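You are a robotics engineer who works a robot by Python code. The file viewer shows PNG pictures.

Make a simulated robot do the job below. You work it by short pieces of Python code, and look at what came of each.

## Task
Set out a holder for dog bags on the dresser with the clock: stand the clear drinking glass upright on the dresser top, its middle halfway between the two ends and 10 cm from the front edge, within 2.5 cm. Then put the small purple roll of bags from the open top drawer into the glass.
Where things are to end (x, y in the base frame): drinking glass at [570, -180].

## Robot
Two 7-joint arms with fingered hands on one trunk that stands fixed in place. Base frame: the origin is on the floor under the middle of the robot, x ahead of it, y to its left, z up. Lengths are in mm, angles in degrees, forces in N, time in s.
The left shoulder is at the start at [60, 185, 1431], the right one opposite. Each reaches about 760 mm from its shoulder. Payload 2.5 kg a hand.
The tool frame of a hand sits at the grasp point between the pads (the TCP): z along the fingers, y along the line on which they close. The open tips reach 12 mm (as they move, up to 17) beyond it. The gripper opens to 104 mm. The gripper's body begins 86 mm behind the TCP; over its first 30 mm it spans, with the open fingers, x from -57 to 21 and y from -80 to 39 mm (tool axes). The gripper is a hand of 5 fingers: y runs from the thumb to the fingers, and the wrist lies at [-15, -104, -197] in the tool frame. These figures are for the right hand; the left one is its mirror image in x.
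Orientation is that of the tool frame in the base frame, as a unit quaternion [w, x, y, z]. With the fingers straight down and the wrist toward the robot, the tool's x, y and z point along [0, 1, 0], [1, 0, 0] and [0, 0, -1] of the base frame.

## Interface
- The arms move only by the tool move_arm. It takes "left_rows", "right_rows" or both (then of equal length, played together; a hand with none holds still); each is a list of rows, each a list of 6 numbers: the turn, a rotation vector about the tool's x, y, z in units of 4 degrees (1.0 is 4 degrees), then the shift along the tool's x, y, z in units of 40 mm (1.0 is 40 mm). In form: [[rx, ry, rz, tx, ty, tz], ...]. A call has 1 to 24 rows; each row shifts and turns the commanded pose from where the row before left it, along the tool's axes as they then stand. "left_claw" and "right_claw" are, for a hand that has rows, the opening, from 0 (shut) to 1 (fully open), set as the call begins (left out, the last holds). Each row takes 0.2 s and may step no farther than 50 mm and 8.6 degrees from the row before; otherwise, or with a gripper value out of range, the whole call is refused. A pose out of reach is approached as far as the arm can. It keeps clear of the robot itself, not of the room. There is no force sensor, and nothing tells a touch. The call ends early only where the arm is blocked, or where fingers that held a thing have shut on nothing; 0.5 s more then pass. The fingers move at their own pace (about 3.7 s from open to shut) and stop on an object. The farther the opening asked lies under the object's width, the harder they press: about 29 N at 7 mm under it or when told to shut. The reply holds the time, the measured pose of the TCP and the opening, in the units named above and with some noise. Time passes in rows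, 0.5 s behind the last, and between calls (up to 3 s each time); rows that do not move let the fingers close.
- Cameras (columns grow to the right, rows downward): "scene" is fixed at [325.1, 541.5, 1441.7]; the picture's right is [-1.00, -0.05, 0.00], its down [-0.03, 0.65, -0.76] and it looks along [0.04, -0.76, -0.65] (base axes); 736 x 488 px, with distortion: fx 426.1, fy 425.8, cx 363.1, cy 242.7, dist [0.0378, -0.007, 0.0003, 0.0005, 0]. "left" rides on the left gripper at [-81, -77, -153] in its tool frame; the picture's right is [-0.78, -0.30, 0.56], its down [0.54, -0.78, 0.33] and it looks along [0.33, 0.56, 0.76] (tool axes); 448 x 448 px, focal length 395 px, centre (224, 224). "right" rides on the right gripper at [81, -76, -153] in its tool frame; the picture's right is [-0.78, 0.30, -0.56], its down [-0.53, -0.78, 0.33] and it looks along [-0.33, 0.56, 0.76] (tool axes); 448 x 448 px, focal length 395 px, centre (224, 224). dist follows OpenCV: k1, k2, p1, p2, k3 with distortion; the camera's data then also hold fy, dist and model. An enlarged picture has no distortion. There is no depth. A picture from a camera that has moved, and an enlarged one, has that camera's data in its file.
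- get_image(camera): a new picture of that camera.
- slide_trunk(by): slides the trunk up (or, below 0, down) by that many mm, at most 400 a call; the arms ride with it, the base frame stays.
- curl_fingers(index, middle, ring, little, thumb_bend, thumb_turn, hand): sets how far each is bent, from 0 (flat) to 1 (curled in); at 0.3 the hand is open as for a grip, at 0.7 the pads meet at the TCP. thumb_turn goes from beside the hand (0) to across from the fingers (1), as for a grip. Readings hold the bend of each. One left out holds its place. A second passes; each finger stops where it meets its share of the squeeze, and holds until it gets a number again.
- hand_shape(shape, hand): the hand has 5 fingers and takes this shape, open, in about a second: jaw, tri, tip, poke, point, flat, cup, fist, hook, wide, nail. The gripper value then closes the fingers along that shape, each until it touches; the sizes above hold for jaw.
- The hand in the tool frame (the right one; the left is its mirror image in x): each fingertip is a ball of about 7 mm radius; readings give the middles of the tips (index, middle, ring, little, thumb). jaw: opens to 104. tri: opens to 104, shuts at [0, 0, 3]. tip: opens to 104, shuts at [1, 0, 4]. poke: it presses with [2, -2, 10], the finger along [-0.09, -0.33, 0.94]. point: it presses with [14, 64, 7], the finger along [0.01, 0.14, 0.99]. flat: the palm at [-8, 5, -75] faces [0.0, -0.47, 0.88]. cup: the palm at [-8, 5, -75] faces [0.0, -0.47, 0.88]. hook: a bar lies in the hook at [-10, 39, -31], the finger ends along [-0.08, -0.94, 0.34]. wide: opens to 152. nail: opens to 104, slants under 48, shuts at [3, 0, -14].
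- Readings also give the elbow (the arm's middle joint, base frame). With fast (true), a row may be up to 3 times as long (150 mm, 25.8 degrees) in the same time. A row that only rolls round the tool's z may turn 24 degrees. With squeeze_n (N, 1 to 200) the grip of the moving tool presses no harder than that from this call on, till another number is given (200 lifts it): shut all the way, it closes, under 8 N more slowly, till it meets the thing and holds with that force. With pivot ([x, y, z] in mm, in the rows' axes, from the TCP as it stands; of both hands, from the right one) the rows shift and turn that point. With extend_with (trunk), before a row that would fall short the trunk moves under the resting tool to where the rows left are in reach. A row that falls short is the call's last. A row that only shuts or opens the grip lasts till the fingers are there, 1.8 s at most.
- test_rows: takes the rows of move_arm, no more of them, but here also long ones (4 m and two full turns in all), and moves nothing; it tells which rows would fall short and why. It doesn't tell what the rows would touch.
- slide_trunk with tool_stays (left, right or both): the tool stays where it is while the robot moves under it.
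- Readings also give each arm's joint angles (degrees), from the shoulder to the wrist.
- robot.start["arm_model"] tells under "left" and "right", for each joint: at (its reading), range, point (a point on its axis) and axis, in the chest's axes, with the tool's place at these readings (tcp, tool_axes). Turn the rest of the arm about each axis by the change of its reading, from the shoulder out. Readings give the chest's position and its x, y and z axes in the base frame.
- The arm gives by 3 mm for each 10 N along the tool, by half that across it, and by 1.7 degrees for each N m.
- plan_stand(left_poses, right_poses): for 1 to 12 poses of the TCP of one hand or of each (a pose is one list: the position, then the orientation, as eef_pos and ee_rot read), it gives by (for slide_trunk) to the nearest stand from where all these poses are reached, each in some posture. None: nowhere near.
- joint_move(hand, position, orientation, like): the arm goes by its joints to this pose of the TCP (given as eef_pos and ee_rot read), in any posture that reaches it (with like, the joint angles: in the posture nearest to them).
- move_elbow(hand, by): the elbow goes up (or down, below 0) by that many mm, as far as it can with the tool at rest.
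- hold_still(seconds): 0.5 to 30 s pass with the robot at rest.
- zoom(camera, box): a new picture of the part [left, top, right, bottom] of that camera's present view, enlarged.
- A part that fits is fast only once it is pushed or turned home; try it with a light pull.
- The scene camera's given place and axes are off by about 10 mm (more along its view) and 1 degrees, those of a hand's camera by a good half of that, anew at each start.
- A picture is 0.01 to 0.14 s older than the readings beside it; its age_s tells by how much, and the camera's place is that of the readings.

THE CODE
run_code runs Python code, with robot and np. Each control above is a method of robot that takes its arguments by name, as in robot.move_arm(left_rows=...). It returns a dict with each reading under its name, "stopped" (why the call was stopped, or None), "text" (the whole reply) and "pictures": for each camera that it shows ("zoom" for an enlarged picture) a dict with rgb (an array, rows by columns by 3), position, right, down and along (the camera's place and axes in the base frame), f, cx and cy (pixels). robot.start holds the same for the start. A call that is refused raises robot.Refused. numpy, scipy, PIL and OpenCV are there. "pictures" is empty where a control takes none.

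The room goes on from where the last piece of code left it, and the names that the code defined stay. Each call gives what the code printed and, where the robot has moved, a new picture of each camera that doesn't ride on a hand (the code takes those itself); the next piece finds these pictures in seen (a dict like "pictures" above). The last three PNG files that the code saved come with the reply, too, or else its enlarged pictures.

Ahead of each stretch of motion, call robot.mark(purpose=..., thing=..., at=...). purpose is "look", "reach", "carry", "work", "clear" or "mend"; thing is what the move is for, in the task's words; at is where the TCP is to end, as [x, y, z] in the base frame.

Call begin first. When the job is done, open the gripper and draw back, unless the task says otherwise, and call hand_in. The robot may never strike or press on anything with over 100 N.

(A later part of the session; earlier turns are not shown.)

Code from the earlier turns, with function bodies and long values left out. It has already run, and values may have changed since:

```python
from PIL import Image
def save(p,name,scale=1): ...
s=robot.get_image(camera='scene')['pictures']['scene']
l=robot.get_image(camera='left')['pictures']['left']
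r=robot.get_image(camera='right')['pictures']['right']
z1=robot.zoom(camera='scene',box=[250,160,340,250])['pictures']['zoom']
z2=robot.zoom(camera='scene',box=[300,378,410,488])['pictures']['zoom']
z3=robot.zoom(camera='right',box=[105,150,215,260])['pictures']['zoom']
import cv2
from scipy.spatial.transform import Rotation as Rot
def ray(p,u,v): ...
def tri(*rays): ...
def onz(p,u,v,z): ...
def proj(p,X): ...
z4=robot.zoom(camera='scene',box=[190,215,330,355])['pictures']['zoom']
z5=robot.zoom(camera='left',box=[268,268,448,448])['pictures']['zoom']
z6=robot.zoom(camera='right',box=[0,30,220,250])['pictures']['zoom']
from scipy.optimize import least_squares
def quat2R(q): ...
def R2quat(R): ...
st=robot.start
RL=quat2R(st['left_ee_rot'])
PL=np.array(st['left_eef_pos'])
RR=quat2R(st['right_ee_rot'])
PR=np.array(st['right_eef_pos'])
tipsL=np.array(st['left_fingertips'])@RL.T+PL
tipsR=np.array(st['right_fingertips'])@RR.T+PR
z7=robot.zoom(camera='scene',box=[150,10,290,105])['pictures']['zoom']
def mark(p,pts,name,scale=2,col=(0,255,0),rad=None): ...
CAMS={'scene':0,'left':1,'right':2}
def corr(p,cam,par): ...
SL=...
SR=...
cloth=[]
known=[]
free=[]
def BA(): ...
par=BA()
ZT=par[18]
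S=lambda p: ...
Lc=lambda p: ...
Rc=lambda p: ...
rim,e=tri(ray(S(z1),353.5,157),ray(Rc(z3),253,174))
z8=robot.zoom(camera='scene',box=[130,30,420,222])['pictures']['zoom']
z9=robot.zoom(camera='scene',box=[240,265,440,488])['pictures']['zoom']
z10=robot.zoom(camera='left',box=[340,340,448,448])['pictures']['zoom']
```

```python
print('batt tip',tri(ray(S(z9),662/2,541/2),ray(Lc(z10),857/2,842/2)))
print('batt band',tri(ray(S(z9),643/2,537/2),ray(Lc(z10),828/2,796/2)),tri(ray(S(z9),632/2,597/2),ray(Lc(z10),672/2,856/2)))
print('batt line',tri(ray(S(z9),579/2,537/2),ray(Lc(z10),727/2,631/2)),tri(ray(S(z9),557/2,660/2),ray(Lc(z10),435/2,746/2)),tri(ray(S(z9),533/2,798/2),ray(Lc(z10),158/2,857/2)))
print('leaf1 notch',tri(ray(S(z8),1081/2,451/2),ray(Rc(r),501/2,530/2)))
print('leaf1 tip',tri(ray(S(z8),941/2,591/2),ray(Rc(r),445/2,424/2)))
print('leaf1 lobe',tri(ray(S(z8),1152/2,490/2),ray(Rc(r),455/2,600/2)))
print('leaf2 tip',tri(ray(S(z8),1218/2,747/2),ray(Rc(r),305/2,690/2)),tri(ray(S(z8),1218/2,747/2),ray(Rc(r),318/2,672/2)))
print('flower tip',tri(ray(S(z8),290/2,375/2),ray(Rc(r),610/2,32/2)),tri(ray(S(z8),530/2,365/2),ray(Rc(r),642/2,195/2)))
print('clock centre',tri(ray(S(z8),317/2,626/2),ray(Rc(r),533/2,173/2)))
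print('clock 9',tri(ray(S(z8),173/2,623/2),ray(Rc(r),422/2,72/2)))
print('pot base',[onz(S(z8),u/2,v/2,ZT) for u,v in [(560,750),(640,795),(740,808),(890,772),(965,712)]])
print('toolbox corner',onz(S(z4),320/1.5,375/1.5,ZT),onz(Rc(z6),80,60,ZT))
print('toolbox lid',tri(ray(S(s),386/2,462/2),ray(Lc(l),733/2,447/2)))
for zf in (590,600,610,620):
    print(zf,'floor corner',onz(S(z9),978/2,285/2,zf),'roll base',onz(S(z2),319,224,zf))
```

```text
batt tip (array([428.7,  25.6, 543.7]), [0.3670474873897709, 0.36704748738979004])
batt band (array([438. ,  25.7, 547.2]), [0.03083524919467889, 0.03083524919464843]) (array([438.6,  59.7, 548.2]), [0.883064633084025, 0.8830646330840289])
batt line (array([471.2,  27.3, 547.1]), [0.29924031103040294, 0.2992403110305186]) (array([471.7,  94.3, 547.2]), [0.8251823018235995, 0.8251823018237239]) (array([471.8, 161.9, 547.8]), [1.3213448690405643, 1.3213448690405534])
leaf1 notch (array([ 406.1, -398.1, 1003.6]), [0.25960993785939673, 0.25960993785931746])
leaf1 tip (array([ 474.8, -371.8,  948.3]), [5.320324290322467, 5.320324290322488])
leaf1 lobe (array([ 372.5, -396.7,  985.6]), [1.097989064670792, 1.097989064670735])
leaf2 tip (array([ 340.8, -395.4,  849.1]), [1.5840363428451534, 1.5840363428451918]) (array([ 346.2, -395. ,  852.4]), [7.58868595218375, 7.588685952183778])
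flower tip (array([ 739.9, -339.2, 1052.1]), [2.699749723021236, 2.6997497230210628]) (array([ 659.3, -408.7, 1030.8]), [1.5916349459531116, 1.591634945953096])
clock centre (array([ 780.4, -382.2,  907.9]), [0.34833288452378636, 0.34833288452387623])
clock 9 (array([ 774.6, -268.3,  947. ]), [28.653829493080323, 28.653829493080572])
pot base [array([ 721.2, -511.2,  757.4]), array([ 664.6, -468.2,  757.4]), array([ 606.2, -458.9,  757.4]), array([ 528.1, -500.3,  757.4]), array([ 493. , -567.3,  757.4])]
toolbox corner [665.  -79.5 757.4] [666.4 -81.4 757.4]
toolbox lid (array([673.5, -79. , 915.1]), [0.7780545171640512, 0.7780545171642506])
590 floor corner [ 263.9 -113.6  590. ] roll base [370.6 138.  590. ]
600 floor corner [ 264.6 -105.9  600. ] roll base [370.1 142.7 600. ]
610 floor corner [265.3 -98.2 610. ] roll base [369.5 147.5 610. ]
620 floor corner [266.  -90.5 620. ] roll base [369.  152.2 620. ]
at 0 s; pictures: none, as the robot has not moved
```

```python
ZF=537
print('floor corner',onz(S(z9),978/2,285/2,ZF),onz(S(z9),990/2,960/2,ZF))
b=onz(S(z2),319,224,ZF);print('roll base',b)
for h in (55,60,65): print(h,onz(S(z2),318,163,ZF+h),np.linalg.norm(onz(S(z2),287,163,ZF+h)-onz(S(z2),349.5,163,ZF+h)))
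for n,(u,v) in dict(black1=(479,86),green=(478,185),black2=(474,396)).items(): print(n,onz(S(z2),u,v,ZF+60))
for z in (680,690,700,710,720,730,740):
    print(z,'side top',onz(S(z9),1000/2,116/2,z),'front top',onz(S(z9),1025/2,38/2,z),onz(S(z9),1047/2,57/2,z),onz(S(z9),1043/2,968/2,z),onz(S(z9),1093/2,968/2,z))
print('collar',onz(S(z9),722/2,380/2,ZF+15),onz(S(z9),722/2,490/2,ZF))
z11=robot.zoom(camera='scene',box=[304,390,384,450])['pictures']['zoom'];save(z11,'a.png',2)
z12=robot.zoom(camera='right',box=[120,190,448,448])['pictures']['zoom'];save(z12,'b.png',2)
z13=robot.zoom(camera='scene',box=[220,0,400,120])['pictures']['zoom'];save(z13,'c.png',2)
```

```text
floor corner [ 260.1 -154.3  537. ] [259.4 218.3 537. ]
roll base [373.4 112.8 537. ]
55 [373.2 110.4 592. ] 28.894438069162813
60 [372.9 112.9 597. ] 28.72528702052262
65 [372.6 115.4 602. ] 28.556135971882423
black1 [299.5  71.  597. ]
green [299.2 119.7 597. ]
black2 [299.5 211.4 597. ]
680 side top [ 256.8 -159.5  680. ] front top [ 241.2 -220.6  680. ] [ 229.2 -206.1  680. ] [249.8 271.4 680. ] [231.  270.5 680. ]
690 side top [ 257.7 -150.4  690. ] front top [ 242.3 -210.6  690. ] [ 230.4 -196.3  690. ] [250.8 275.  690. ] [232.2 274.1 690. ]
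700 side top [ 258.6 -141.2  700. ] front top [ 243.4 -200.6  700. ] [ 231.7 -186.5  700. ] [251.8 278.5 700. ] [233.4 277.7 700. ]
710 side top [ 259.4 -132.   710. ] front top [ 244.5 -190.6  710. ] [ 232.9 -176.7  710. ] [252.7 282.1 710. ] [234.7 281.2 710. ]
720 side top [ 260.3 -122.8  720. ] front top [ 245.5 -180.6  720. ] [ 234.2 -166.9  720. ] [253.7 285.7 720. ] [235.9 284.8 720. ]
730 side top [ 261.2 -113.6  730. ] front top [ 246.6 -170.6  730. ] [ 235.4 -157.1  730. ] [254.7 289.2 730. ] [237.1 288.4 730. ]
740 side top [ 262.1 -104.4  740. ] front top [ 247.7 -160.7  740. ] [ 236.7 -147.3  740. ] [255.7 292.8 740. ] [238.3 292.  740. ]
collar [405.1 -69.5 552. ] [400.2 -10.1 537. ]
at 0 s; pictures: a.png, b.png, c.png
```

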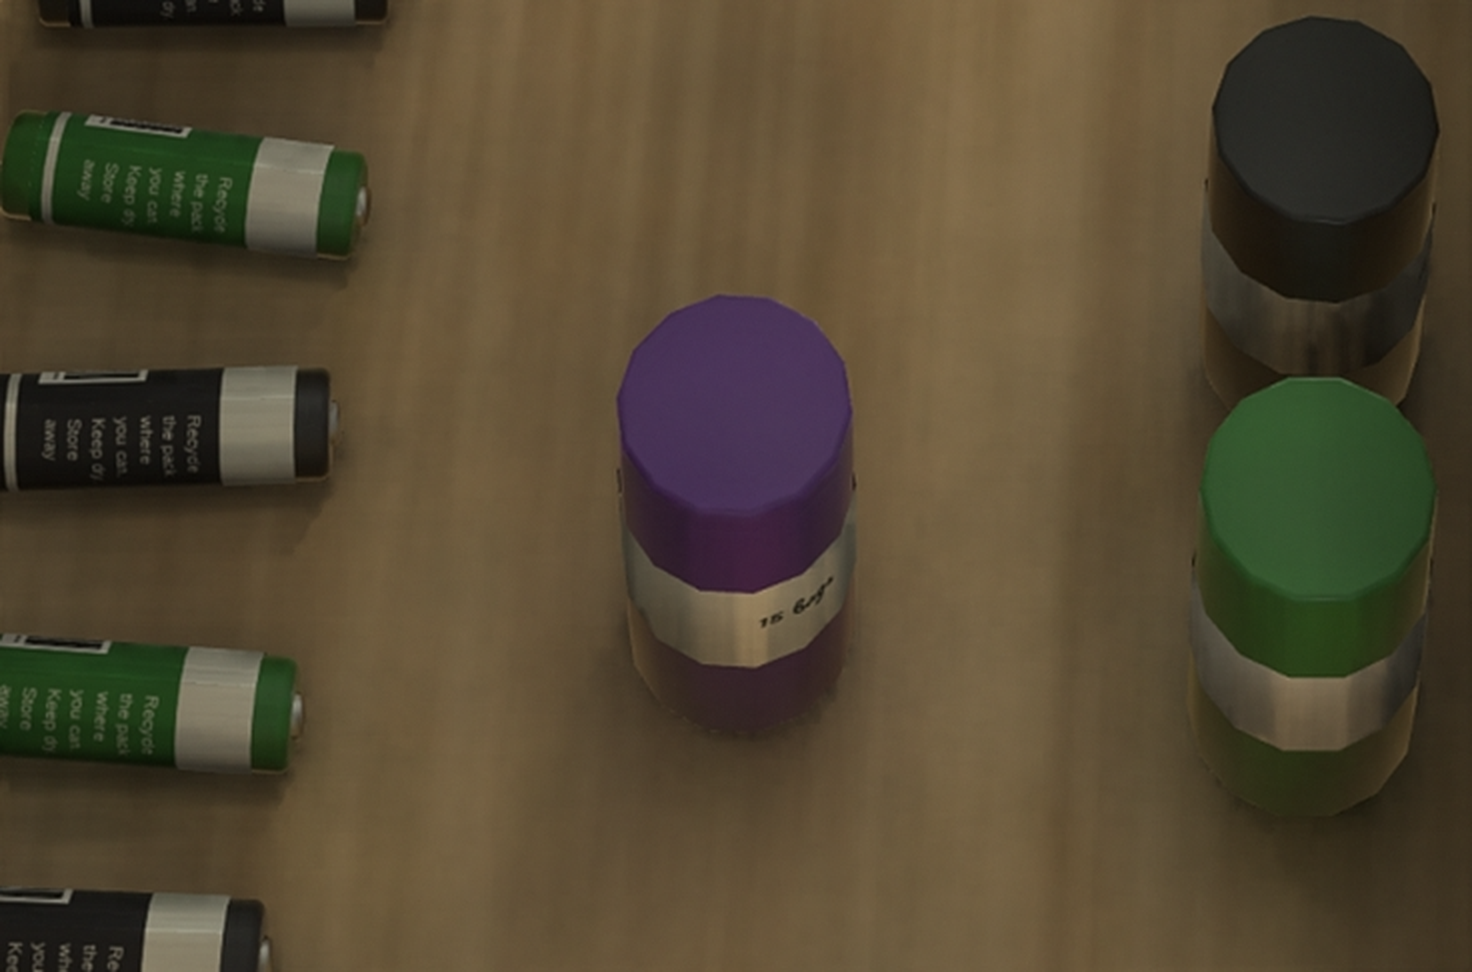

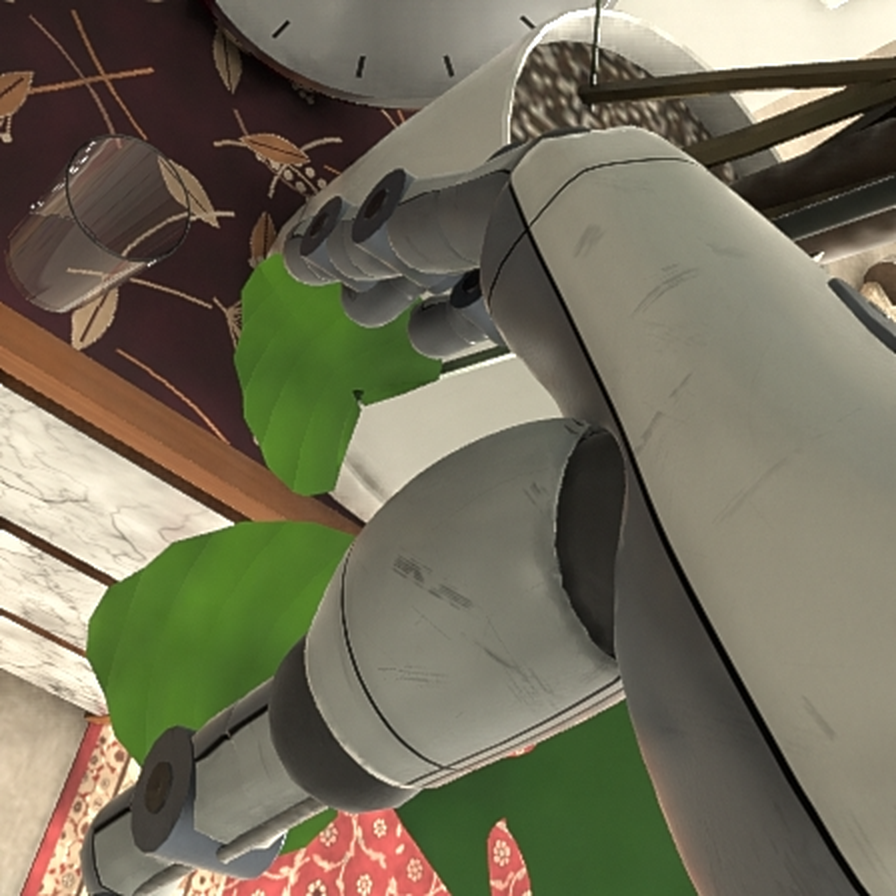

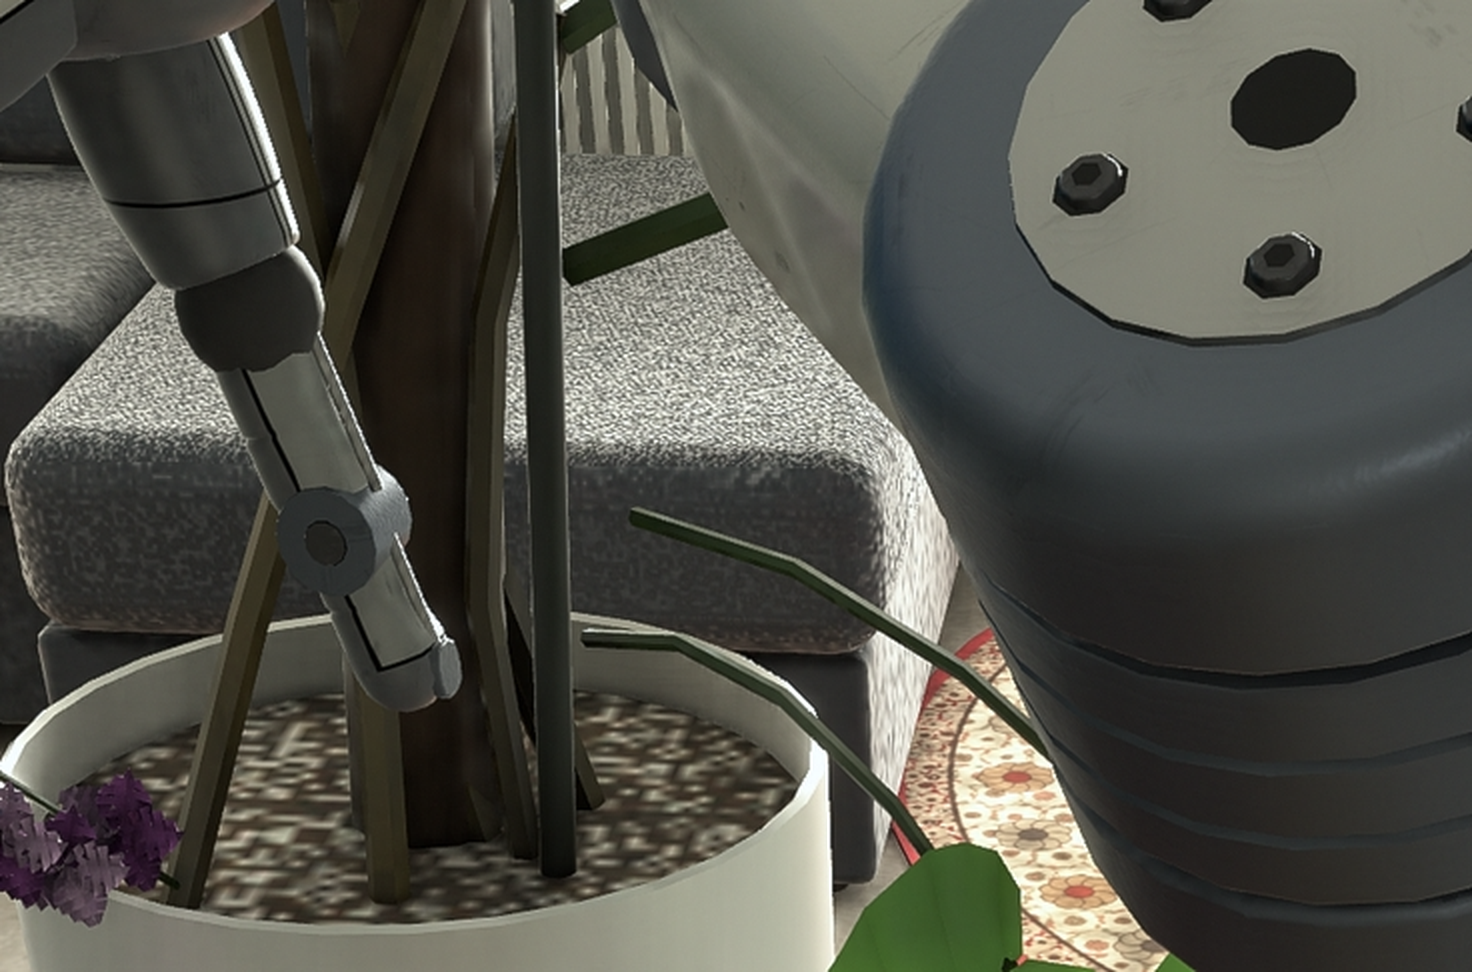

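```python
AM=robot.start['arm_model']
def fk(hand,q,zc):
    m=AM[hand];R=np.eye(3);t=np.zeros(3);pts=[]
    for a0,p,ax,a in zip(m['at'],m['point'],m['axis'],q):
        p=np.array(p);ax=np.array(ax)/np.linalg.norm(ax)
        pts.append(R@p+t)
        Ri=Rot.from_rotvec(ax*np.radians(a-a0)).as_matrix()
        t=t+R@(p-Ri@p);R=R@Ri
    o=np.array([0,0,zc])
    return R@np.array(m['tcp'])+t+o,R@np.array(m['tool_axes']).T,np.array(pts)+o
def ik(hand,P,Rt,zc,q0,w=0.02):
    rg=np.array(AM[hand]['range']);q0=np.clip(q0,rg[:,0]+.1,rg[:,1]-.1)
    def f(q):
        p,R,_=fk(hand,q,zc)
        return np.concatenate([p-P,200*Rot.from_matrix(R@Rt.T).as_rotvec(),w*(q-q0)])
    so=least_squares(f,q0,bounds=(rg[:,0],rg[:,1]))
    return so.x,np.linalg.norm(so.fun[:6])
R0=np.array([[0,1,0],[1,0,0],[0,0,-1.]]).T
def ori(yaw,lean=0,pitch=0):
    # lean>0: body leans toward tool +x
    return Rot.from_euler('z',yaw,degrees=True).as_matrix()@R0@Rot.from_euler('y',-lean,degrees=True).as_matrix()@Rot.from_euler('x',pitch,degrees=True).as_matrix()
print(np.round(ori(-90,-90),2).T.tolist(), np.round(ori(0,20)@[15,-104,-197]))
q=np.array(AM['left']['at']);
for e in (2,10,20,30,40):
    q[3]=e;p=fk('left',q,0)[2];print(e,np.linalg.norm(p[5]-p[1]))
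from scipy.spatial.transform import Slerp
def sim(hand,q,poses,n=10):
    for (Pa,Ra,za),(Pb,Rb,zb) in zip(poses[:-1],poses[1:]):
        sl=Slerp([0,1],Rot.from_matrix([Ra,Rb]));em=0
        for t in np.linspace(0,1,n+1)[1:]:
            q,e=ik(hand,np.array(Pa)*(1-t)+np.array(Pb)*t,sl(t).as_matrix(),za*(1-t)+zb*t,q);em=max(em,e)
        pts=fk(hand,q,zb)[2]
        print(hand,np.array(Pb),'q',q,'err %.1f'%em,'elbow',pts[3],'wrist',pts[5])
    return q
zc=1121
sim('right',np.array(AM['right']['at']),[(PR,RR,1431),([425,-320,1160],ori(-90,-78),1431),([425,-320,850],ori(-90,-78),zc),([531,-330,828],ori(-85,-78),zc),([570,-180,828],ori(-65,-78),zc),([450,-235,850],ori(-65,-78),zc)])
for lean in (10,15,20):
    sim('left',np.array(AM['left']['at']),[(PL,RL,1431),([373,113,1160],ori(-50,lean),1431),([373,113,850],ori(-50,lean),zc),([373,113,590],ori(-50,lean),zc),([373,113,850],ori(-50,lean),zc),([570,-180,925],ori(-10,lean),zc),([570,-180,855],ori(-10,lean),zc)])
print(robot.plan_stand(left_poses=[[373,113,590]+R2quat(ori(-50,15)),[570,-180,925]+R2quat(ori(-10,15)),[570,-180,850]+R2quat(ori(-10,15))],right_poses=[[531,-330,828]+R2quat(ori(-85,-78)),[570,-180,828]+R2quat(ori(-65,-78)),[450,-235,850]+R2quat(ori(-65,-78))])['text'])
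```

```text
[[0.0, 0.0, 1.0], [0.0, -1.0, 0.0], [1.0, 0.0, -0.0]] [-104.   81.  180.]
2 530.5090445494321
10 531.3689813086785
20 528.8054262130256
30 522.218786301865
40 511.65924549834045
right [ 425 -320 1160] q [-20.3  35.7 -17.1 120.2 -55.7 -67.6 171.4] err 0.1 elbow [   0.6 -337.9 1215.7] wrist [ 229.  -215.5 1186.3]
right [ 425 -320  850] q [-20.3  35.7 -17.1 120.2 -55.7 -67.6 171.4] err 0.0 elbow [   0.6 -337.9  905.7] wrist [ 229.  -215.5  876.3]
right [ 531 -330  828] q [  0.9  33.1 -20.8  96.9 -50.1 -53.6 171.1] err 0.0 elbow [  82.4 -326.6  891.4] wrist [ 326.6 -243.   854.3]
right [ 570 -180  828] q [ 10.3  25.9 -32.9  93.3 -50.8 -43.9 165.3] err 0.0 elbow [ 120.9 -293.2  880.4] wrist [ 348.2 -168.2  854.3]
right [ 450 -235  850] q [-18.9  42.1 -20.8 120.1 -53.8 -46.8 172. ] err 0.0 elbow [  11.3 -360.8  921. ] wrist [ 228.2 -223.1  876.3]
left [ 373  113 1160] q [ 40.7  60.7 -50.  120.7  77.4 -59.4   2. ] err 0.0 elbow [ 164.6  413.  1329.2] wrist [ 343.4  224.5 1351.5]
left [373 113 850] q [ 40.7  60.7 -50.  120.7  77.4 -59.4   2. ] err 0.0 elbow [ 164.6  413.  1019.2] wrist [ 343.4  224.5 1041.5]
left [373 113 590] q [ 23.   38.7 -61.2  75.4  79.5 -30.6 -36.6] err 0.0 elbow [155.4 340.  920.6] wrist [343.3 224.5 781.6]
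left [373 113 850] q [ 39.9  60.4 -49.  120.7  77.2 -59.9   1.9] err 0.0 elbow [ 164.1  412.2 1017.1] wrist [ 343.4  224.5 1041.5]
left [ 570 -180  925] q [ 77.6 -19.1 -60.3  39.9  36.9 -68.   47.7] err 0.0 elbow [ 305.7   80.2 1077.1] wrist [ 475.6 -113.5 1116.6]
left [ 570 -180  855] q [ 70.6 -20.  -63.8  35.3  33.7 -59.1  48.4] err 0.0 elbow [ 296.4   75.8 1047.1] wrist [ 475.7 -113.5 1046.6]
left [ 373  113 1160] q [ 38.4  59.3 -46.5 116.8  83.4 -60.9  -1.9] err 0.0 elbow [ 164.   409.8 1321.8] wrist [ 356.   235.2 1346.5]
left [373 113 850] q [ 38.4  59.3 -46.5 116.8  83.4 -60.9  -1.9] err 0.0 elbow [ 164.   409.8 1011.8] wrist [ 356.   235.2 1036.5]
left [373 113 590] q [ 21.5  35.8 -54.6  70.1  86.7 -37.5 -45.2] err 0.0 elbow [154.5 329.5 912.5] wrist [356.  235.1 776.6]
left [373 113 850] q [ 37.7  59.  -45.6 116.8  83.2 -61.4  -1.9] err 0.0 elbow [ 163.6  409.  1009.8] wrist [ 356.   235.2 1036.5]
left [ 570 -180  925] q [ 75.1 -15.6 -58.8  45.   38.2 -66.5  49.1] err 0.0 elbow [ 309.5   95.8 1065.5] wrist [ 478.5  -97.3 1111.5]
left [ 570 -180  855] q [ 68.3 -16.3 -62.1  40.5  35.  -57.5  49.2] err 0.0 elbow [ 299.5   92.2 1035.6] wrist [ 478.5  -97.3 1041.6]
left [ 373  113 1160] q [ 36.2  57.5 -43.1 112.7  88.7 -63.1  -5.3] err 0.0 elbow [ 164.1  405.4 1313.3] wrist [ 368.3  245.4 1340.1]
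left [373 113 850] q [ 36.2  57.5 -43.1 112.7  88.7 -63.1  -5.3] err 0.0 elbow [ 164.1  405.4 1003.3] wrist [ 368.3  245.4 1030.1]
left [373 113 590] q [ 21.4  32.6 -49.4  63.9  91.3 -44.3 -51.1] err 0.0 elbow [158.  317.7 906.4] wrist [368.2 245.4 770.2]
left [373 113 850] q [ 35.7  57.2 -42.4 112.7  88.4 -63.5  -5.3] err 0.0 elbow [ 163.8  404.7 1001.7] wrist [ 368.3  245.4 1030.1]
left [ 570 -180  925] q [ 72.7 -12.7 -57.2  49.   39.6 -64.5  50. ] err 0.0 elbow [ 311.2  109.4 1054.2] wrist [ 481.3  -81.5 1105.1]
left [ 570 -180  855] q [ 66.  -13.3 -60.3  44.3  36.6 -55.4  49.3] err 0.0 elbow [ 300.3  105.9 1024.8] wrist [ 481.3  -81.5 1035.1]
by: None
at 0 s; pictures: scene
```

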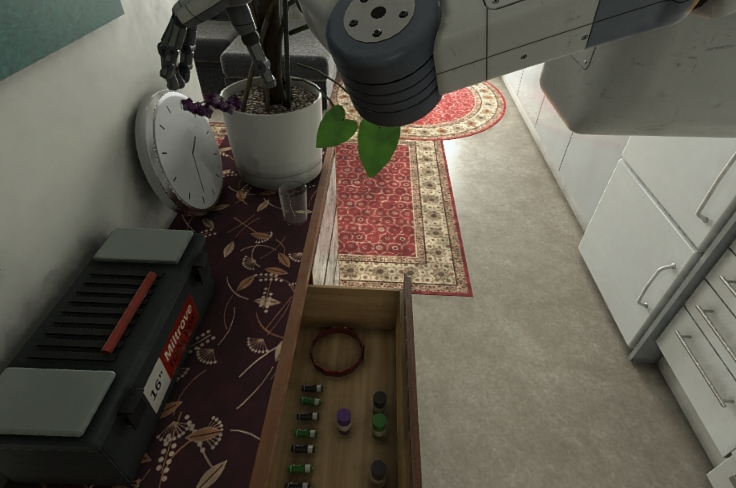

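```python
def ps(hand,*poses):
    return robot.plan_stand(**{hand+'_poses':[list(map(float,p))+R2quat(R) for p,R in poses]})['text']
for n,h,p,R in [('L roll','left',[373,113,590],ori(-50,15)),('L roll 90','left',[373,113,590],ori(-90,0)),('L above','left',[570,-180,925],ori(-10,15)),('L in','left',[570,-180,850],ori(-10,15)),('L in25','left',[570,-180,850],ori(-10,25)),('L in25b','left',[570,-180,850],ori(-30,25)),
 ('R side','right',[531,-330,828],ori(-85,-78)),('R side2','right',[570,-180,828],ori(-65,-78)),('R side3','right',[450,-235,850],ori(-65,-78)),
 ('R top','right',[531,-330,830],ori(-30,0)),('R top lean','right',[531,-330,830],ori(-20,20)),('R top2','right',[570,-180,830],ori(0,20)),('R roll','right',[373,113,590],ori(90,0)),('R roll2','right',[373,113,590],ori(60,-10))]:
    print(n,ps(h,(p,R)))
```

```text
L roll by: -400.0
L roll 90 by: -400.0
L above by: None
L in by: -400.0
L in25 by: -400.0
L in25b by: None
R side by: -300.0
R side2 by: -300.0
R side3 by: -200.0
R top by: -300.0
R top lean by: -300.0
R top2 by: -300.0
R roll by: -500.0
R roll2 by: -500.0
at 0 s; pictures: scene
```

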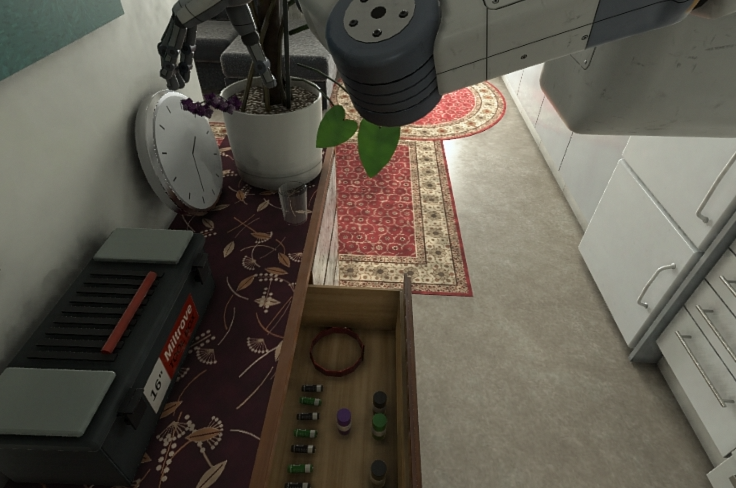

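```python
def row(Pa,Ra,Pb,Rb):
    return list(map(float,np.concatenate([np.degrees(Rot.from_matrix(Ra.T@Rb).as_rotvec())/4,Ra.T@(np.array(Pb,float)-np.array(Pa,float))/40])))
def rows_of(poses): return [row(*a,*b) for a,b in zip(poses[:-1],poses[1:])]
cmd={'left':(PL.copy(),RL.copy()),'right':(PR.copy(),RR.copy())}
def test(hand,poses,dz=0):
    poses=[cmd[hand]]+[(np.array(p,float)+[0,0,dz],R) for p,R in poses]
    return robot.test_rows(**{hand+'_rows':rows_of(poses)})['text']
for dz in (310,360,400):
  for lean in (10,20):
    print(dz,lean,test('left',[([373,113,850],ori(-50,lean)),([373,113,590],ori(-50,lean)),([373,113,850],ori(-50,lean)),([570,-180,925],ori(-10,lean)),([570,-180,850],ori(-10,lean))],dz))
for dz in (310,360,400):
    print(dz,'side',test('right',[([425,-320,850],ori(-90,-78)),([531,-330,828],ori(-85,-78)),([570,-180,828],ori(-65,-78)),([450,-235,850],ori(-65,-78))],dz))
    print(dz,'top',test('right',[([531,-300,910],ori(-20,20)),([531,-330,830],ori(-20,20)),([570,-180,830],ori(0,20)),([570,-160,900],ori(0,20)),([373,113,800],ori(85,0)),([373,113,590],ori(85,0)),([373,113,850],ori(85,0)),([570,-180,925],ori(20,0)),([570,-180,850],ori(20,0))],dz))
```

```text
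310 10 every row is in reach
left fingertips at the last pose, as now bent (base frame): [[627.0, -196.0, 1159.0], [630.0, -180.0, 1155.0], [634.0, -163.0, 1156.0], [635.0, -144.0, 1172.0], [512.0, -169.0, 1159.0]]
310 20 every row is in reach
left fingertips at the last pose, as now bent (base frame): [[627.0, -196.0, 1160.0], [630.0, -181.0, 1153.0], [634.0, -164.0, 1151.0], [635.0, -143.0, 1164.0], [512.0, -170.0, 1159.0]]
360 10 every row is in reach
left fingertips at the last pose, as now bent (base frame): [[626.0, -196.0, 1209.0], [630.0, -180.0, 1205.0], [634.0, -163.0, 1206.0], [635.0, -144.0, 1222.0], [512.0, -169.0, 1209.0]]
360 20 every row is in reach
left fingertips at the last pose, as now bent (base frame): [[626.0, -196.0, 1210.0], [630.0, -181.0, 1203.0], [634.0, -164.0, 1201.0], [635.0, -143.0, 1214.0], [512.0, -170.0, 1209.0]]
400 10 every row is in reach
left fingertips at the last pose, as now bent (base frame): [[626.0, -196.0, 1249.0], [630.0, -180.0, 1245.0], [634.0, -163.0, 1246.0], [635.0, -144.0, 1262.0], [512.0, -169.0, 1249.0]]
400 20 every row is in reach
left fingertips at the last pose, as now bent (base frame): [[626.0, -196.0, 1250.0], [630.0, -181.0, 1243.0], [634.0, -164.0, 1241.0], [635.0, -143.0, 1254.0], [512.0, -170.0, 1249.0]]
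310 side right hand would fall short: row 1, 2, 3, 4 (row 1: joint 3, 7 at its end (1 is at the shoulder); short by 56.0 mm and 47.0 degrees; another posture of the arm reaches the last pose; with extend_with the robot looks for a place from which the rows are in reach)
right fingertips at the last pose, as now bent (base frame): [[477.0, -286.0, 1165.0], [476.0, -288.0, 1148.0], [469.0, -291.0, 1132.0], [448.0, -299.0, 1122.0], [426.0, -181.0, 1160.0]]
310 top every row is in reach
right fingertips at the last pose, as now bent (base frame): [[621.0, -155.0, 1157.0], [628.0, -170.0, 1156.0], [634.0, -186.0, 1160.0], [637.0, -201.0, 1179.0], [514.0, -200.0, 1158.0]]
360 side right hand would fall short: row 1, 2, 3, 4 (row 1: joint 3, 7 at its end (1 is at the shoulder); short by 55.0 mm and 39.0 degrees; another posture of the arm reaches the last pose; with extend_with the robot looks for a place from which the rows are in reach)
right fingertips at the last pose, as now bent (base frame): [[477.0, -286.0, 1215.0], [476.0, -288.0, 1198.0], [469.0, -291.0, 1182.0], [448.0, -299.0, 1172.0], [426.0, -181.0, 1210.0]]
360 top right hand would fall short: row 7, 8, 9 (row 7: the arm would meet the other arm; short by 50.0 mm and 0.0 degrees; another posture of the arm reaches the last pose; with extend_with the robot looks for a place from which the rows are in reach)
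right fingertips at the last pose, as now bent (base frame): [[622.0, -155.0, 1207.0], [628.0, -170.0, 1206.0], [634.0, -186.0, 1210.0], [637.0, -201.0, 1229.0], [514.0, -201.0, 1208.0]]
400 side right hand would fall short: row 1, 2, 3, 4 (row 1: joint 3, 4, 7 at its end (1 is at the shoulder); short by 51.0 mm and 32.0 degrees; another posture of the arm reaches the last pose; with extend_with the robot looks for a place from which the rows are in reach)
right fingertips at the last pose, as now bent (base frame): [[478.0, -286.0, 1255.0], [476.0, -288.0, 1238.0], [469.0, -291.0, 1222.0], [448.0, -299.0, 1212.0], [426.0, -181.0, 1250.0]]
400 top right hand would fall short: row 5, 6, 7, 8 (row 5: the arm would meet the other arm; short by 225.0 mm and 55.0 degrees; another posture of the arm reaches the last pose; with extend_with the robot looks for a place from which the rows are in reach)
right fingertips at the last pose, as now bent (base frame): [[622.0, -155.0, 1247.0], [629.0, -171.0, 1246.0], [634.0, -187.0, 1250.0], [638.0, -201.0, 1269.0], [514.0, -201.0, 1248.0]]
at 0 s; pictures: scene
```

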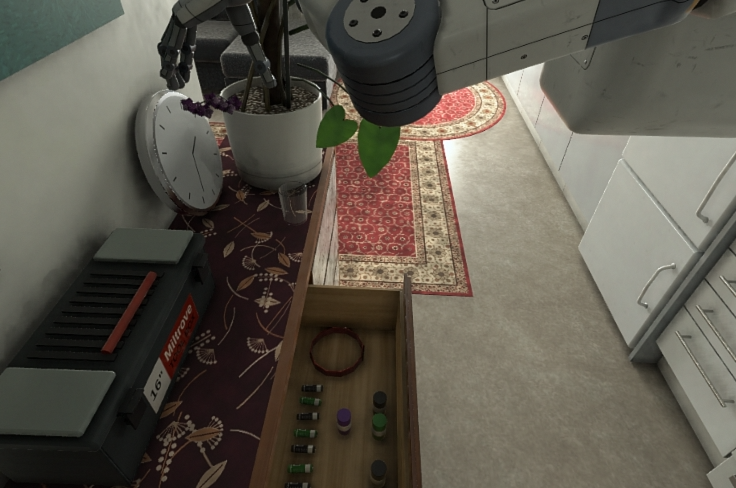

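```python
from scipy.interpolate import PchipInterpolator, make_interp_spline
def path(start,wps,n=None,vmax=38,wmax=7.0,blend=0.25):
    """smooth path through waypoints with rounded corners and eased ends"""
    Ps=np.array([start[0]]+[np.array(w[0],float) for w in wps]);Rs=[start[1]]+[w[1] for w in wps]
    d=[max(np.linalg.norm(Ps[i+1]-Ps[i])/vmax,np.degrees(Rot.from_matrix(Rs[i].T@Rs[i+1]).magnitude())/wmax,1e-3) for i in range(len(wps))]
    T=np.concatenate([[0],np.cumsum(d)]);sl=Slerp(T,Rot.from_matrix(Rs))
    if n is None: n=max(2,int(np.ceil(T[-1]+1.5)))
    w=np.minimum(1,np.minimum(np.arange(1,n+1),np.arange(n,0,-1))/2.5);ts=np.cumsum(w)/w.sum()*T[-1]
    lin=lambda t:np.array([np.interp(t,T,Ps[:,k]) for k in range(3)])
    out=[]
    for t in ts:
        t=min(t,T[-1]);P=lin(t)
        for i in range(1,len(T)-1):
            b=min(d[i-1],d[i])*blend
            if abs(t-T[i])<b:
                u=(t-T[i]+b)/(2*b);P=(1-u)**2*lin(T[i]-b)+2*u*(1-u)*Ps[i]+u*u*lin(T[i]+b)
        out.append((P,sl(t).as_matrix()))
    return out
last=dict(robot.start)
def show(o,hands=('left','right')):
    print('t',o['time_s'],'stopped',o['stopped'],'chest',o['chest position'])
    for h in hands:
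        print(h,o[h+'_eef_pos'],'cmd',cmd[h][0],'rot err %.1f'%np.degrees(Rot.from_matrix(quat2R(o[h+'_ee_rot']).T@cmd[h][1]).magnitude()),'gap',o[h+'_finger_gap'],'q',o[h+'_joint angles'],'elbow',o[h+'_elbow'])
        print('  tips',o[h+'_fingertips'],o[h+'_bend'])
def go(left=None,right=None,n=None,dry=False,vmax=38,blend=0.4,**kw):
    global last
    W={h:w for h,w in(('left',left),('right',right)) if w}
    if n is None: n=max(len(path(cmd[h],w,vmax=vmax)) for h,w in W.items())
    PP={h:path(cmd[h],w,n,vmax=vmax,blend=blend) for h,w in W.items()}
    args={h+'_rows':rows_of([cmd[h]]+p) for h,p in PP.items()}
    t=robot.test_rows(**args)['text']
    if dry or not t.startswith('every row'):
        print(n,'rows:',t);return None
    o=robot.move_arm(**args,**kw);last=o
    for h,p in PP.items():
        cmd[h]=p[-1] if not o['stopped'] else (np.array(o[h+'_eef_pos']),quat2R(o[h+'_ee_rot']))
    show(o,list(W));
    if o['stopped']: print(o['text'])
    return o
for lean in (4,8):
    print(lean,test('left',[([365,113,850],ori(-80,lean)),([373,113,590],ori(-80,lean)),([365,113,850],ori(-80,lean)),([570,-180,925],ori(-15,lean)),([570,-180,845],ori(-15,lean)),([580,-190,845],ori(-15,lean))],330))
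print(test('right',[([400,-250,900],ori(-20,20)),([531,-310,890],ori(-20,20)),([531,-330,825],ori(-20,20)),([570,-180,825],ori(-5,20)),([560,-170,900],ori(-5,20)),([340,-290,920],ori(0,0))],330))
go(left=[([375,110,1190],ori(-80,7))],right=[([400,-250,1230],ori(-20,20))],dry=True)
```

```text
4 left hand would fall short: row 6 (row 6: joint 2 at its end (1 is at the shoulder); short by 12.0 mm and 0.0 degrees; no clear posture reaches the last pose from here; it does with the tool turned by [-8.0, -29.0, 2.0] degrees about the base axes; with extend_with the robot looks for a place from which the rows are in reach)
left fingertips at the last pose, as now bent (base frame): [[635.0, -210.0, 1173.0], [640.0, -194.0, 1171.0], [646.0, -178.0, 1174.0], [647.0, -161.0, 1192.0], [523.0, -174.0, 1174.0]]
8 left hand would fall short: row 6 (row 6: joint 2 at its end (1 is at the shoulder); short by 5.0 mm and 0.0 degrees; the last pose is in reach with the trunk moved by -50.0 mm; with extend_with the robot looks for a place from which the rows are in reach)
left fingertips at the last pose, as now bent (base frame): [[635.0, -210.0, 1174.0], [640.0, -194.0, 1170.0], [646.0, -178.0, 1172.0], [647.0, -160.0, 1189.0], [523.0, -174.0, 1174.0]]
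every row is in reach
right fingertips at the last pose, as now bent (base frame): [[397.0, -285.0, 1247.0], [398.0, -302.0, 1246.0], [398.0, -319.0, 1250.0], [396.0, -334.0, 1269.0], [280.0, -291.0, 1248.0]]
13 rows: every row is in reach
left fingertips at the last pose, as now bent (base frame): [[379.0, 53.0, 1189.0], [396.0, 55.0, 1185.0], [413.0, 57.0, 1187.0], [430.0, 62.0, 1204.0], [365.0, 169.0, 1189.0]]
right fingertips at the last pose, as now bent (base frame): [[455.0, -266.0, 1225.0], [451.0, -282.0, 1230.0], [446.0, -295.0, 1240.0], [441.0, -302.0, 1263.0], [343.0, -231.0, 1229.0]]
at 0 s; pictures: scene
```

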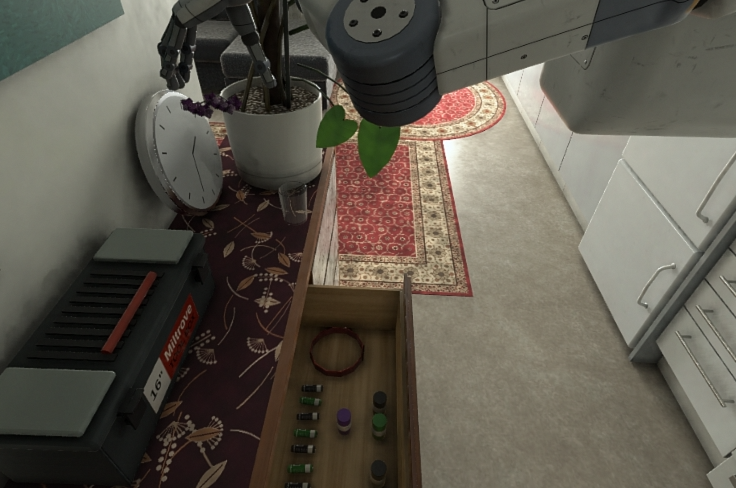

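```python
robot.mark(purpose='reach',thing='clear drinking glass',at=[531,-330,828])
o=robot.hand_shape(shape='tri',hand='right');show(o,['right'])
o=go(left=[([372,110,1195],ori(-78,10))],right=[([410,-250,1250],ori(-20,20))])
l2=robot.get_image(camera='left')['pictures']['left'];save(l2,'l.png',2)
r2=robot.get_image(camera='right')['pictures']['right'];save(r2,'r.png',2)
o2=o
```

```text
t 0.9 stopped None chest [-0.8, 0.1, 1430.8]
right [294.5, -316.5, 1122.9] cmd [ 294.4 -316.6 1122.9] rot err 0.0 gap 102.4 q [-10.6, 118.7, -44.6, 138.6, -11.2, -30.1, 119.9] elbow [95.9, -429.1, 1542.7]
  tips [[8.2, 58.1, 3.0], [-8.6, 59.0, 4.3], [-25.4, -7.9, -50.0], [-35.6, -9.8, -55.0], [-0.3, -58.5, 2.1]] [0.31, 0.3, 0.92, 0.92, 0.3, 0.97]
t 4.0 stopped None chest [0.2, 0.4, 1432.5]
left [372.2, 111.0, 1197.2] cmd [ 372.  110. 1195.] rot err 0.2 gap 103.9 q [48.6, 50.8, -45.4, 108.1, 96.0, -79.5, -29.1] elbow [206.9, 383.4, 1320.4]
  tips [[-6.4, 57.8, 2.9], [10.7, 59.4, 4.5], [28.4, 60.1, 0.1], [42.8, 56.6, -19.4], [0.8, -58.4, 1.7]] [0.3, 0.3, 0.3, 0.3, 0.3, 0.97]
right [409.9, -250.2, 1250.9] cmd [ 410. -250. 1250.] rot err 0.2 gap 102.4 q [-39.0, 141.8, 31.8, 127.4, 71.2, -72.1, 94.4] elbow [210.7, -344.1, 1590.9]
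  tips [[8.2, 58.1, 3.0], [-8.6, 59.0, 4.3], [-24.7, -6.5, -55.1], [-35.6, -7.9, -60.9], [0.8, -59.3, 2.1]] [0.31, 0.3, 0.95, 0.96, 0.3, 0.97]
at 4 s; pictures: scene, l.png, r.png
```

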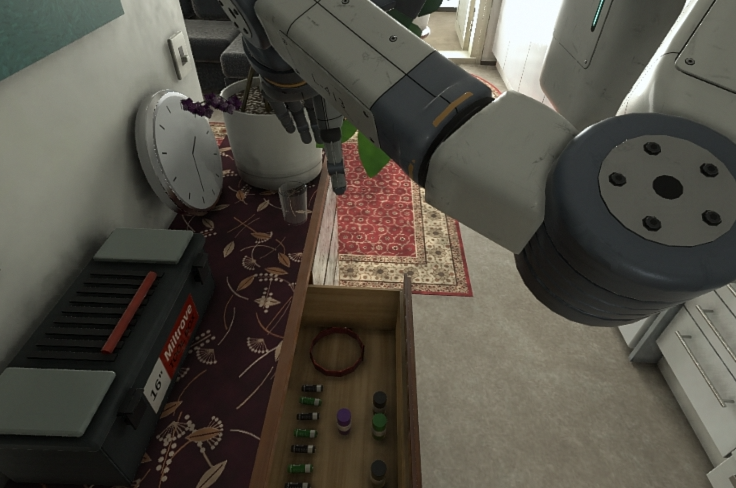

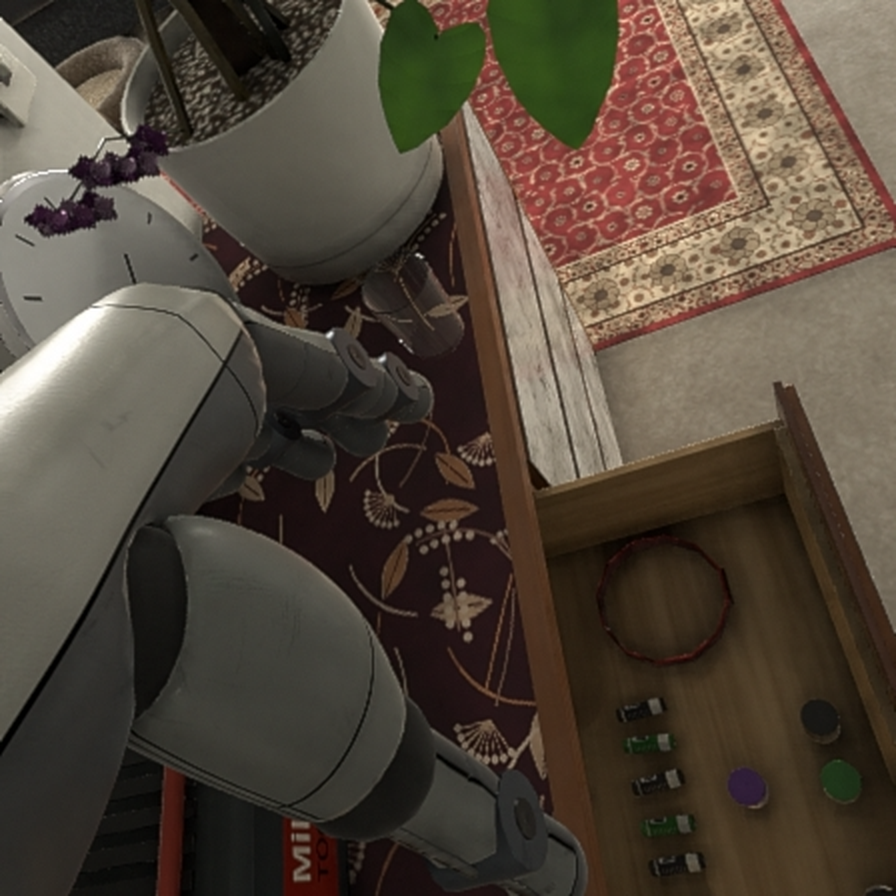

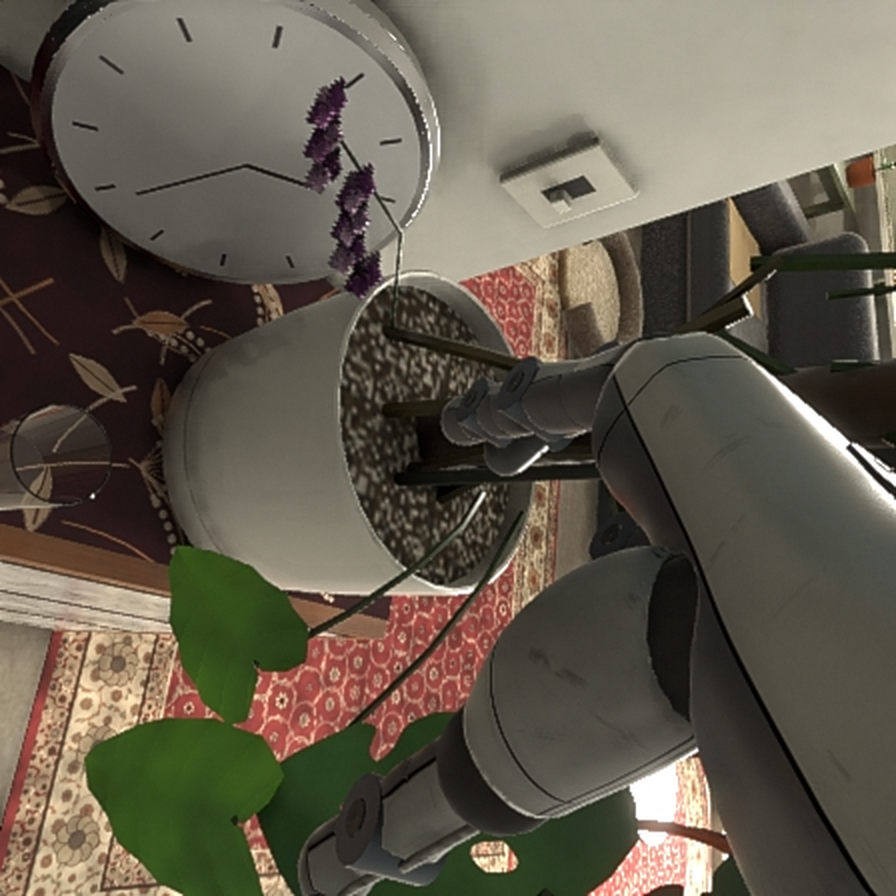

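```python
print('leaf1 tip',tri(ray(S(z8),941/2,591/2),ray(Rc(r2),174/2,547/2),ray(Lc(l2),400/2,152/2)))
print('leaf2 tip',tri(ray(S(z8),1218/2,747/2),ray(Rc(r2),86/2,762/2),ray(Lc(l2),579/2,149/2)))
print('leaf2 notch',tri(ray(S(z8),1267/2,489/2),ray(Rc(r2),236/2,819/2)))
print('hole?',tri(ray(Rc(r),612/2,868/2),ray(Rc(r2),494/2,857/2)))
print('slit?',tri(ray(Rc(r),607/2,840/2),ray(Rc(r2),378/2,760/2)))
print('roll top',tri(ray(S(z11),735/2,404/2),ray(Lc(l2),747/2,788/2)))
print('front panel',tri(ray(S(z9),1025/2,38/2),ray(Lc(l2),777/2,383/2)))
print('dresser end',onz(Rc(r2),385/2,636/2,ZT))
a1=robot.zoom(camera='right',box=[100,300,448,448])['pictures']['zoom'];save(a1,'a.png',2)
a2=robot.zoom(camera='scene',box=[340,0,520,120])['pictures']['zoom'];save(a2,'b.png',1.5)
a3=robot.zoom(camera='left',box=[290,290,448,448])['pictures']['zoom'];save(a3,'c.png',2)
```

```text
leaf1 tip (array([ 470. , -367.4,  947.3]), [0.9290810993805498, 1.5153043415055918, 2.3198006415083974])
leaf2 tip (array([ 338.3, -402.3,  844.3]), [1.1274593811664442, 1.765358739323127, 2.878011148206296])
leaf2 notch (array([ 321.4, -430.2,  971.8]), [1.6752999205390429, 1.6752999205391663])
hole? (array([ 300.5, -468.3, 1086.8]), [41.138547413447945, 41.13854741344785])
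slit? (array([ 349. , -639.1,  868.9]), [14.245593897870878, 14.245593897870938])
roll top (array([368.6, 114.4, 598.2]), [4.0168902376722215, 4.016890237672344])
front panel (array([ 242.8, -180.2,  720.7]), [2.8098635795333, 2.8098635795333573])
dresser end [ 475.4 -768.7  757.4]
at 4 s; pictures: a.png, b.png, c.png
```

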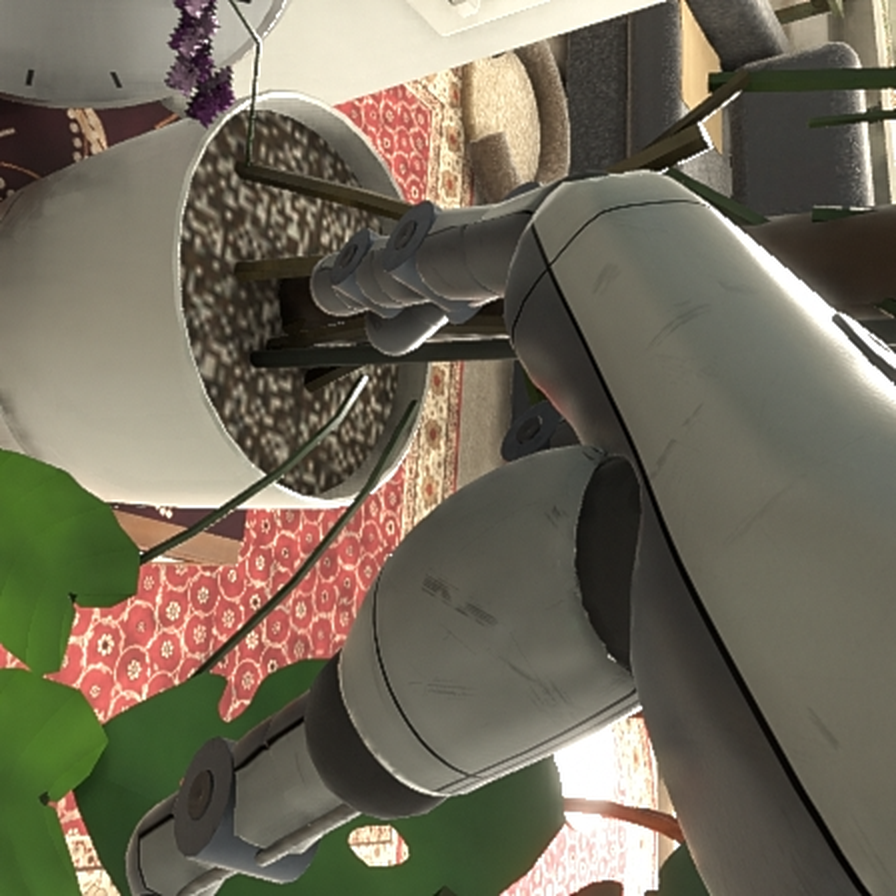

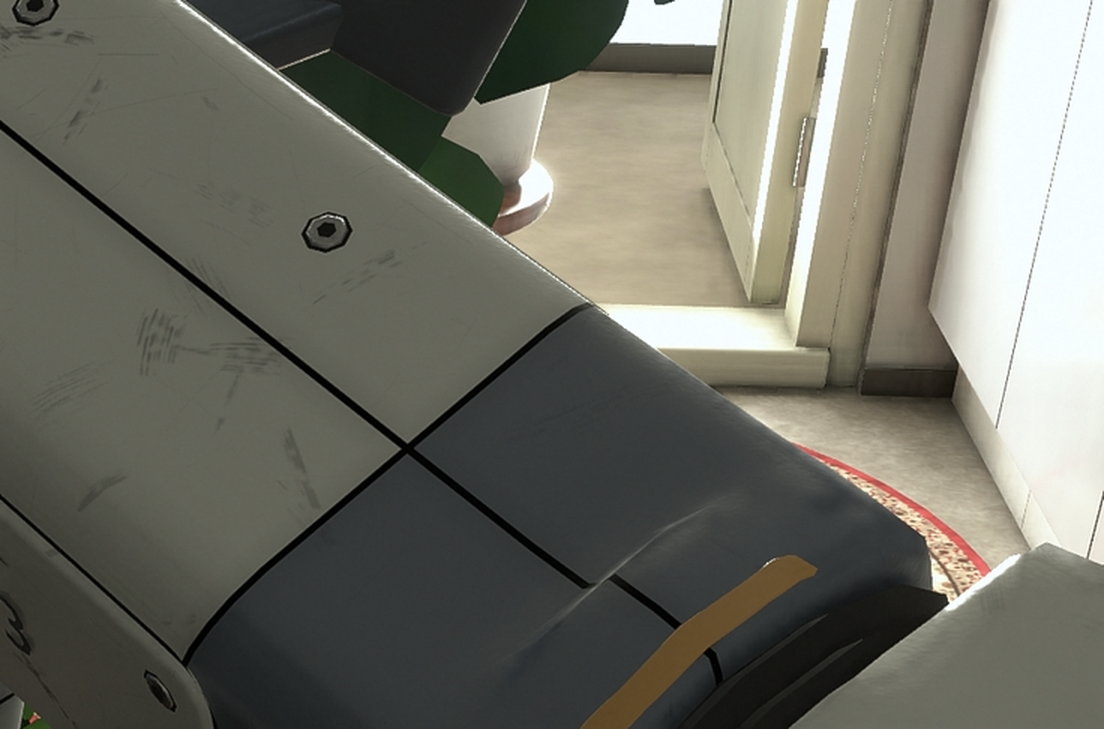

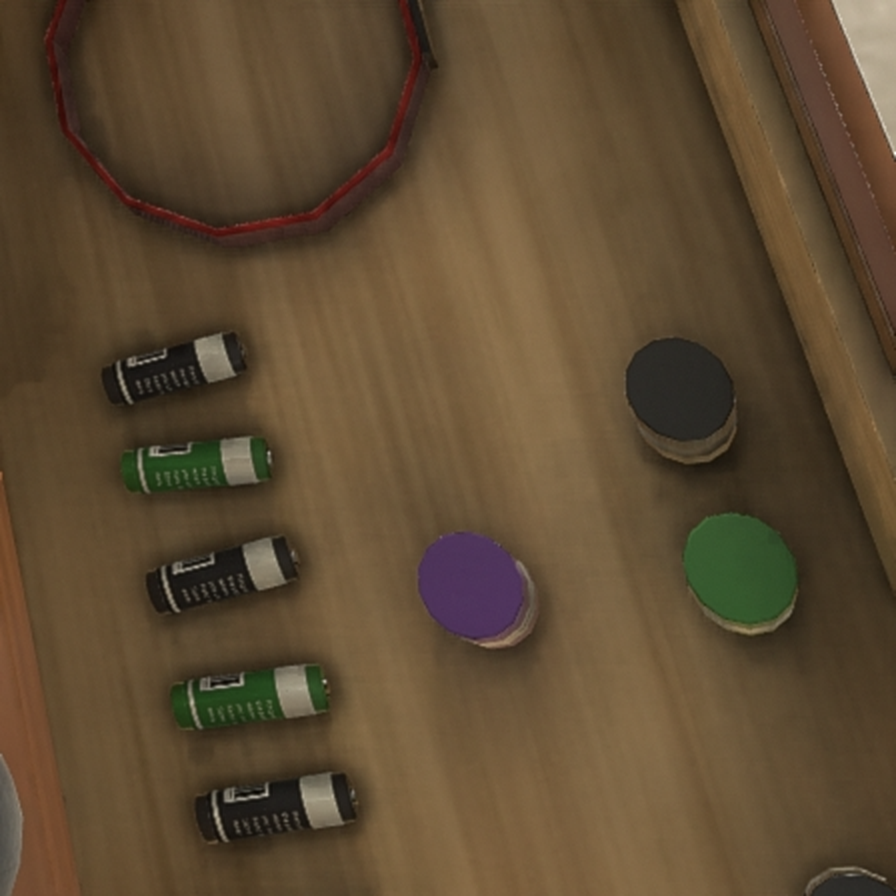

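```python
o=robot.slide_trunk(by=-350);last=o
for h in cmd: cmd[h]=(cmd[h][0]+[0,0,-350],cmd[h][1])
show(o);o3=o
l3=robot.get_image(camera='left')['pictures']['left'];save(l3,'l.png',2)
r3=robot.get_image(camera='right')['pictures']['right'];save(r3,'r.png',2)
s3=robot.zoom(camera='scene',box=[255,130,405,230])['pictures']['zoom']
def tips(o,h): return np.array(o[h+'_fingertips'])@quat2R(o[h+'_ee_rot']).T+o[h+'_eef_pos']
mark(S(s3),tips(o,'right'),'a.png',2,rad=7)
```

```text
t 8.8 stopped None chest [-0.7, 0.2, 1080.2]
left [373.5, 110.8, 847.1] cmd [372. 110. 845.] rot err 0.1 gap 103.9 q [49.5, 51.0, -46.2, 108.1, 96.4, -79.3, -28.8] elbow [207.0, 386.0, 971.9]
  tips [[-6.4, 57.8, 2.9], [10.7, 59.4, 4.5], [28.4, 60.1, 0.1], [42.8, 56.6, -19.4], [0.8, -58.4, 1.7]] [0.3, 0.3, 0.3, 0.3, 0.3, 0.97]
right [409.1, -250.7, 901.0] cmd [ 410. -250.  900.] rot err 0.4 gap 102.4 q [-38.8, 141.8, 31.7, 127.4, 71.4, -72.0, 94.3] elbow [211.3, -344.3, 1239.4]
  tips [[8.2, 58.1, 3.0], [-8.6, 59.0, 4.3], [-24.7, -6.5, -55.1], [-35.6, -7.9, -60.9], [0.8, -59.3, 2.1]] [0.31, 0.3, 0.95, 0.96, 0.3, 0.97]
at 9 s; pictures: scene, l.png, r.png, a.png
```

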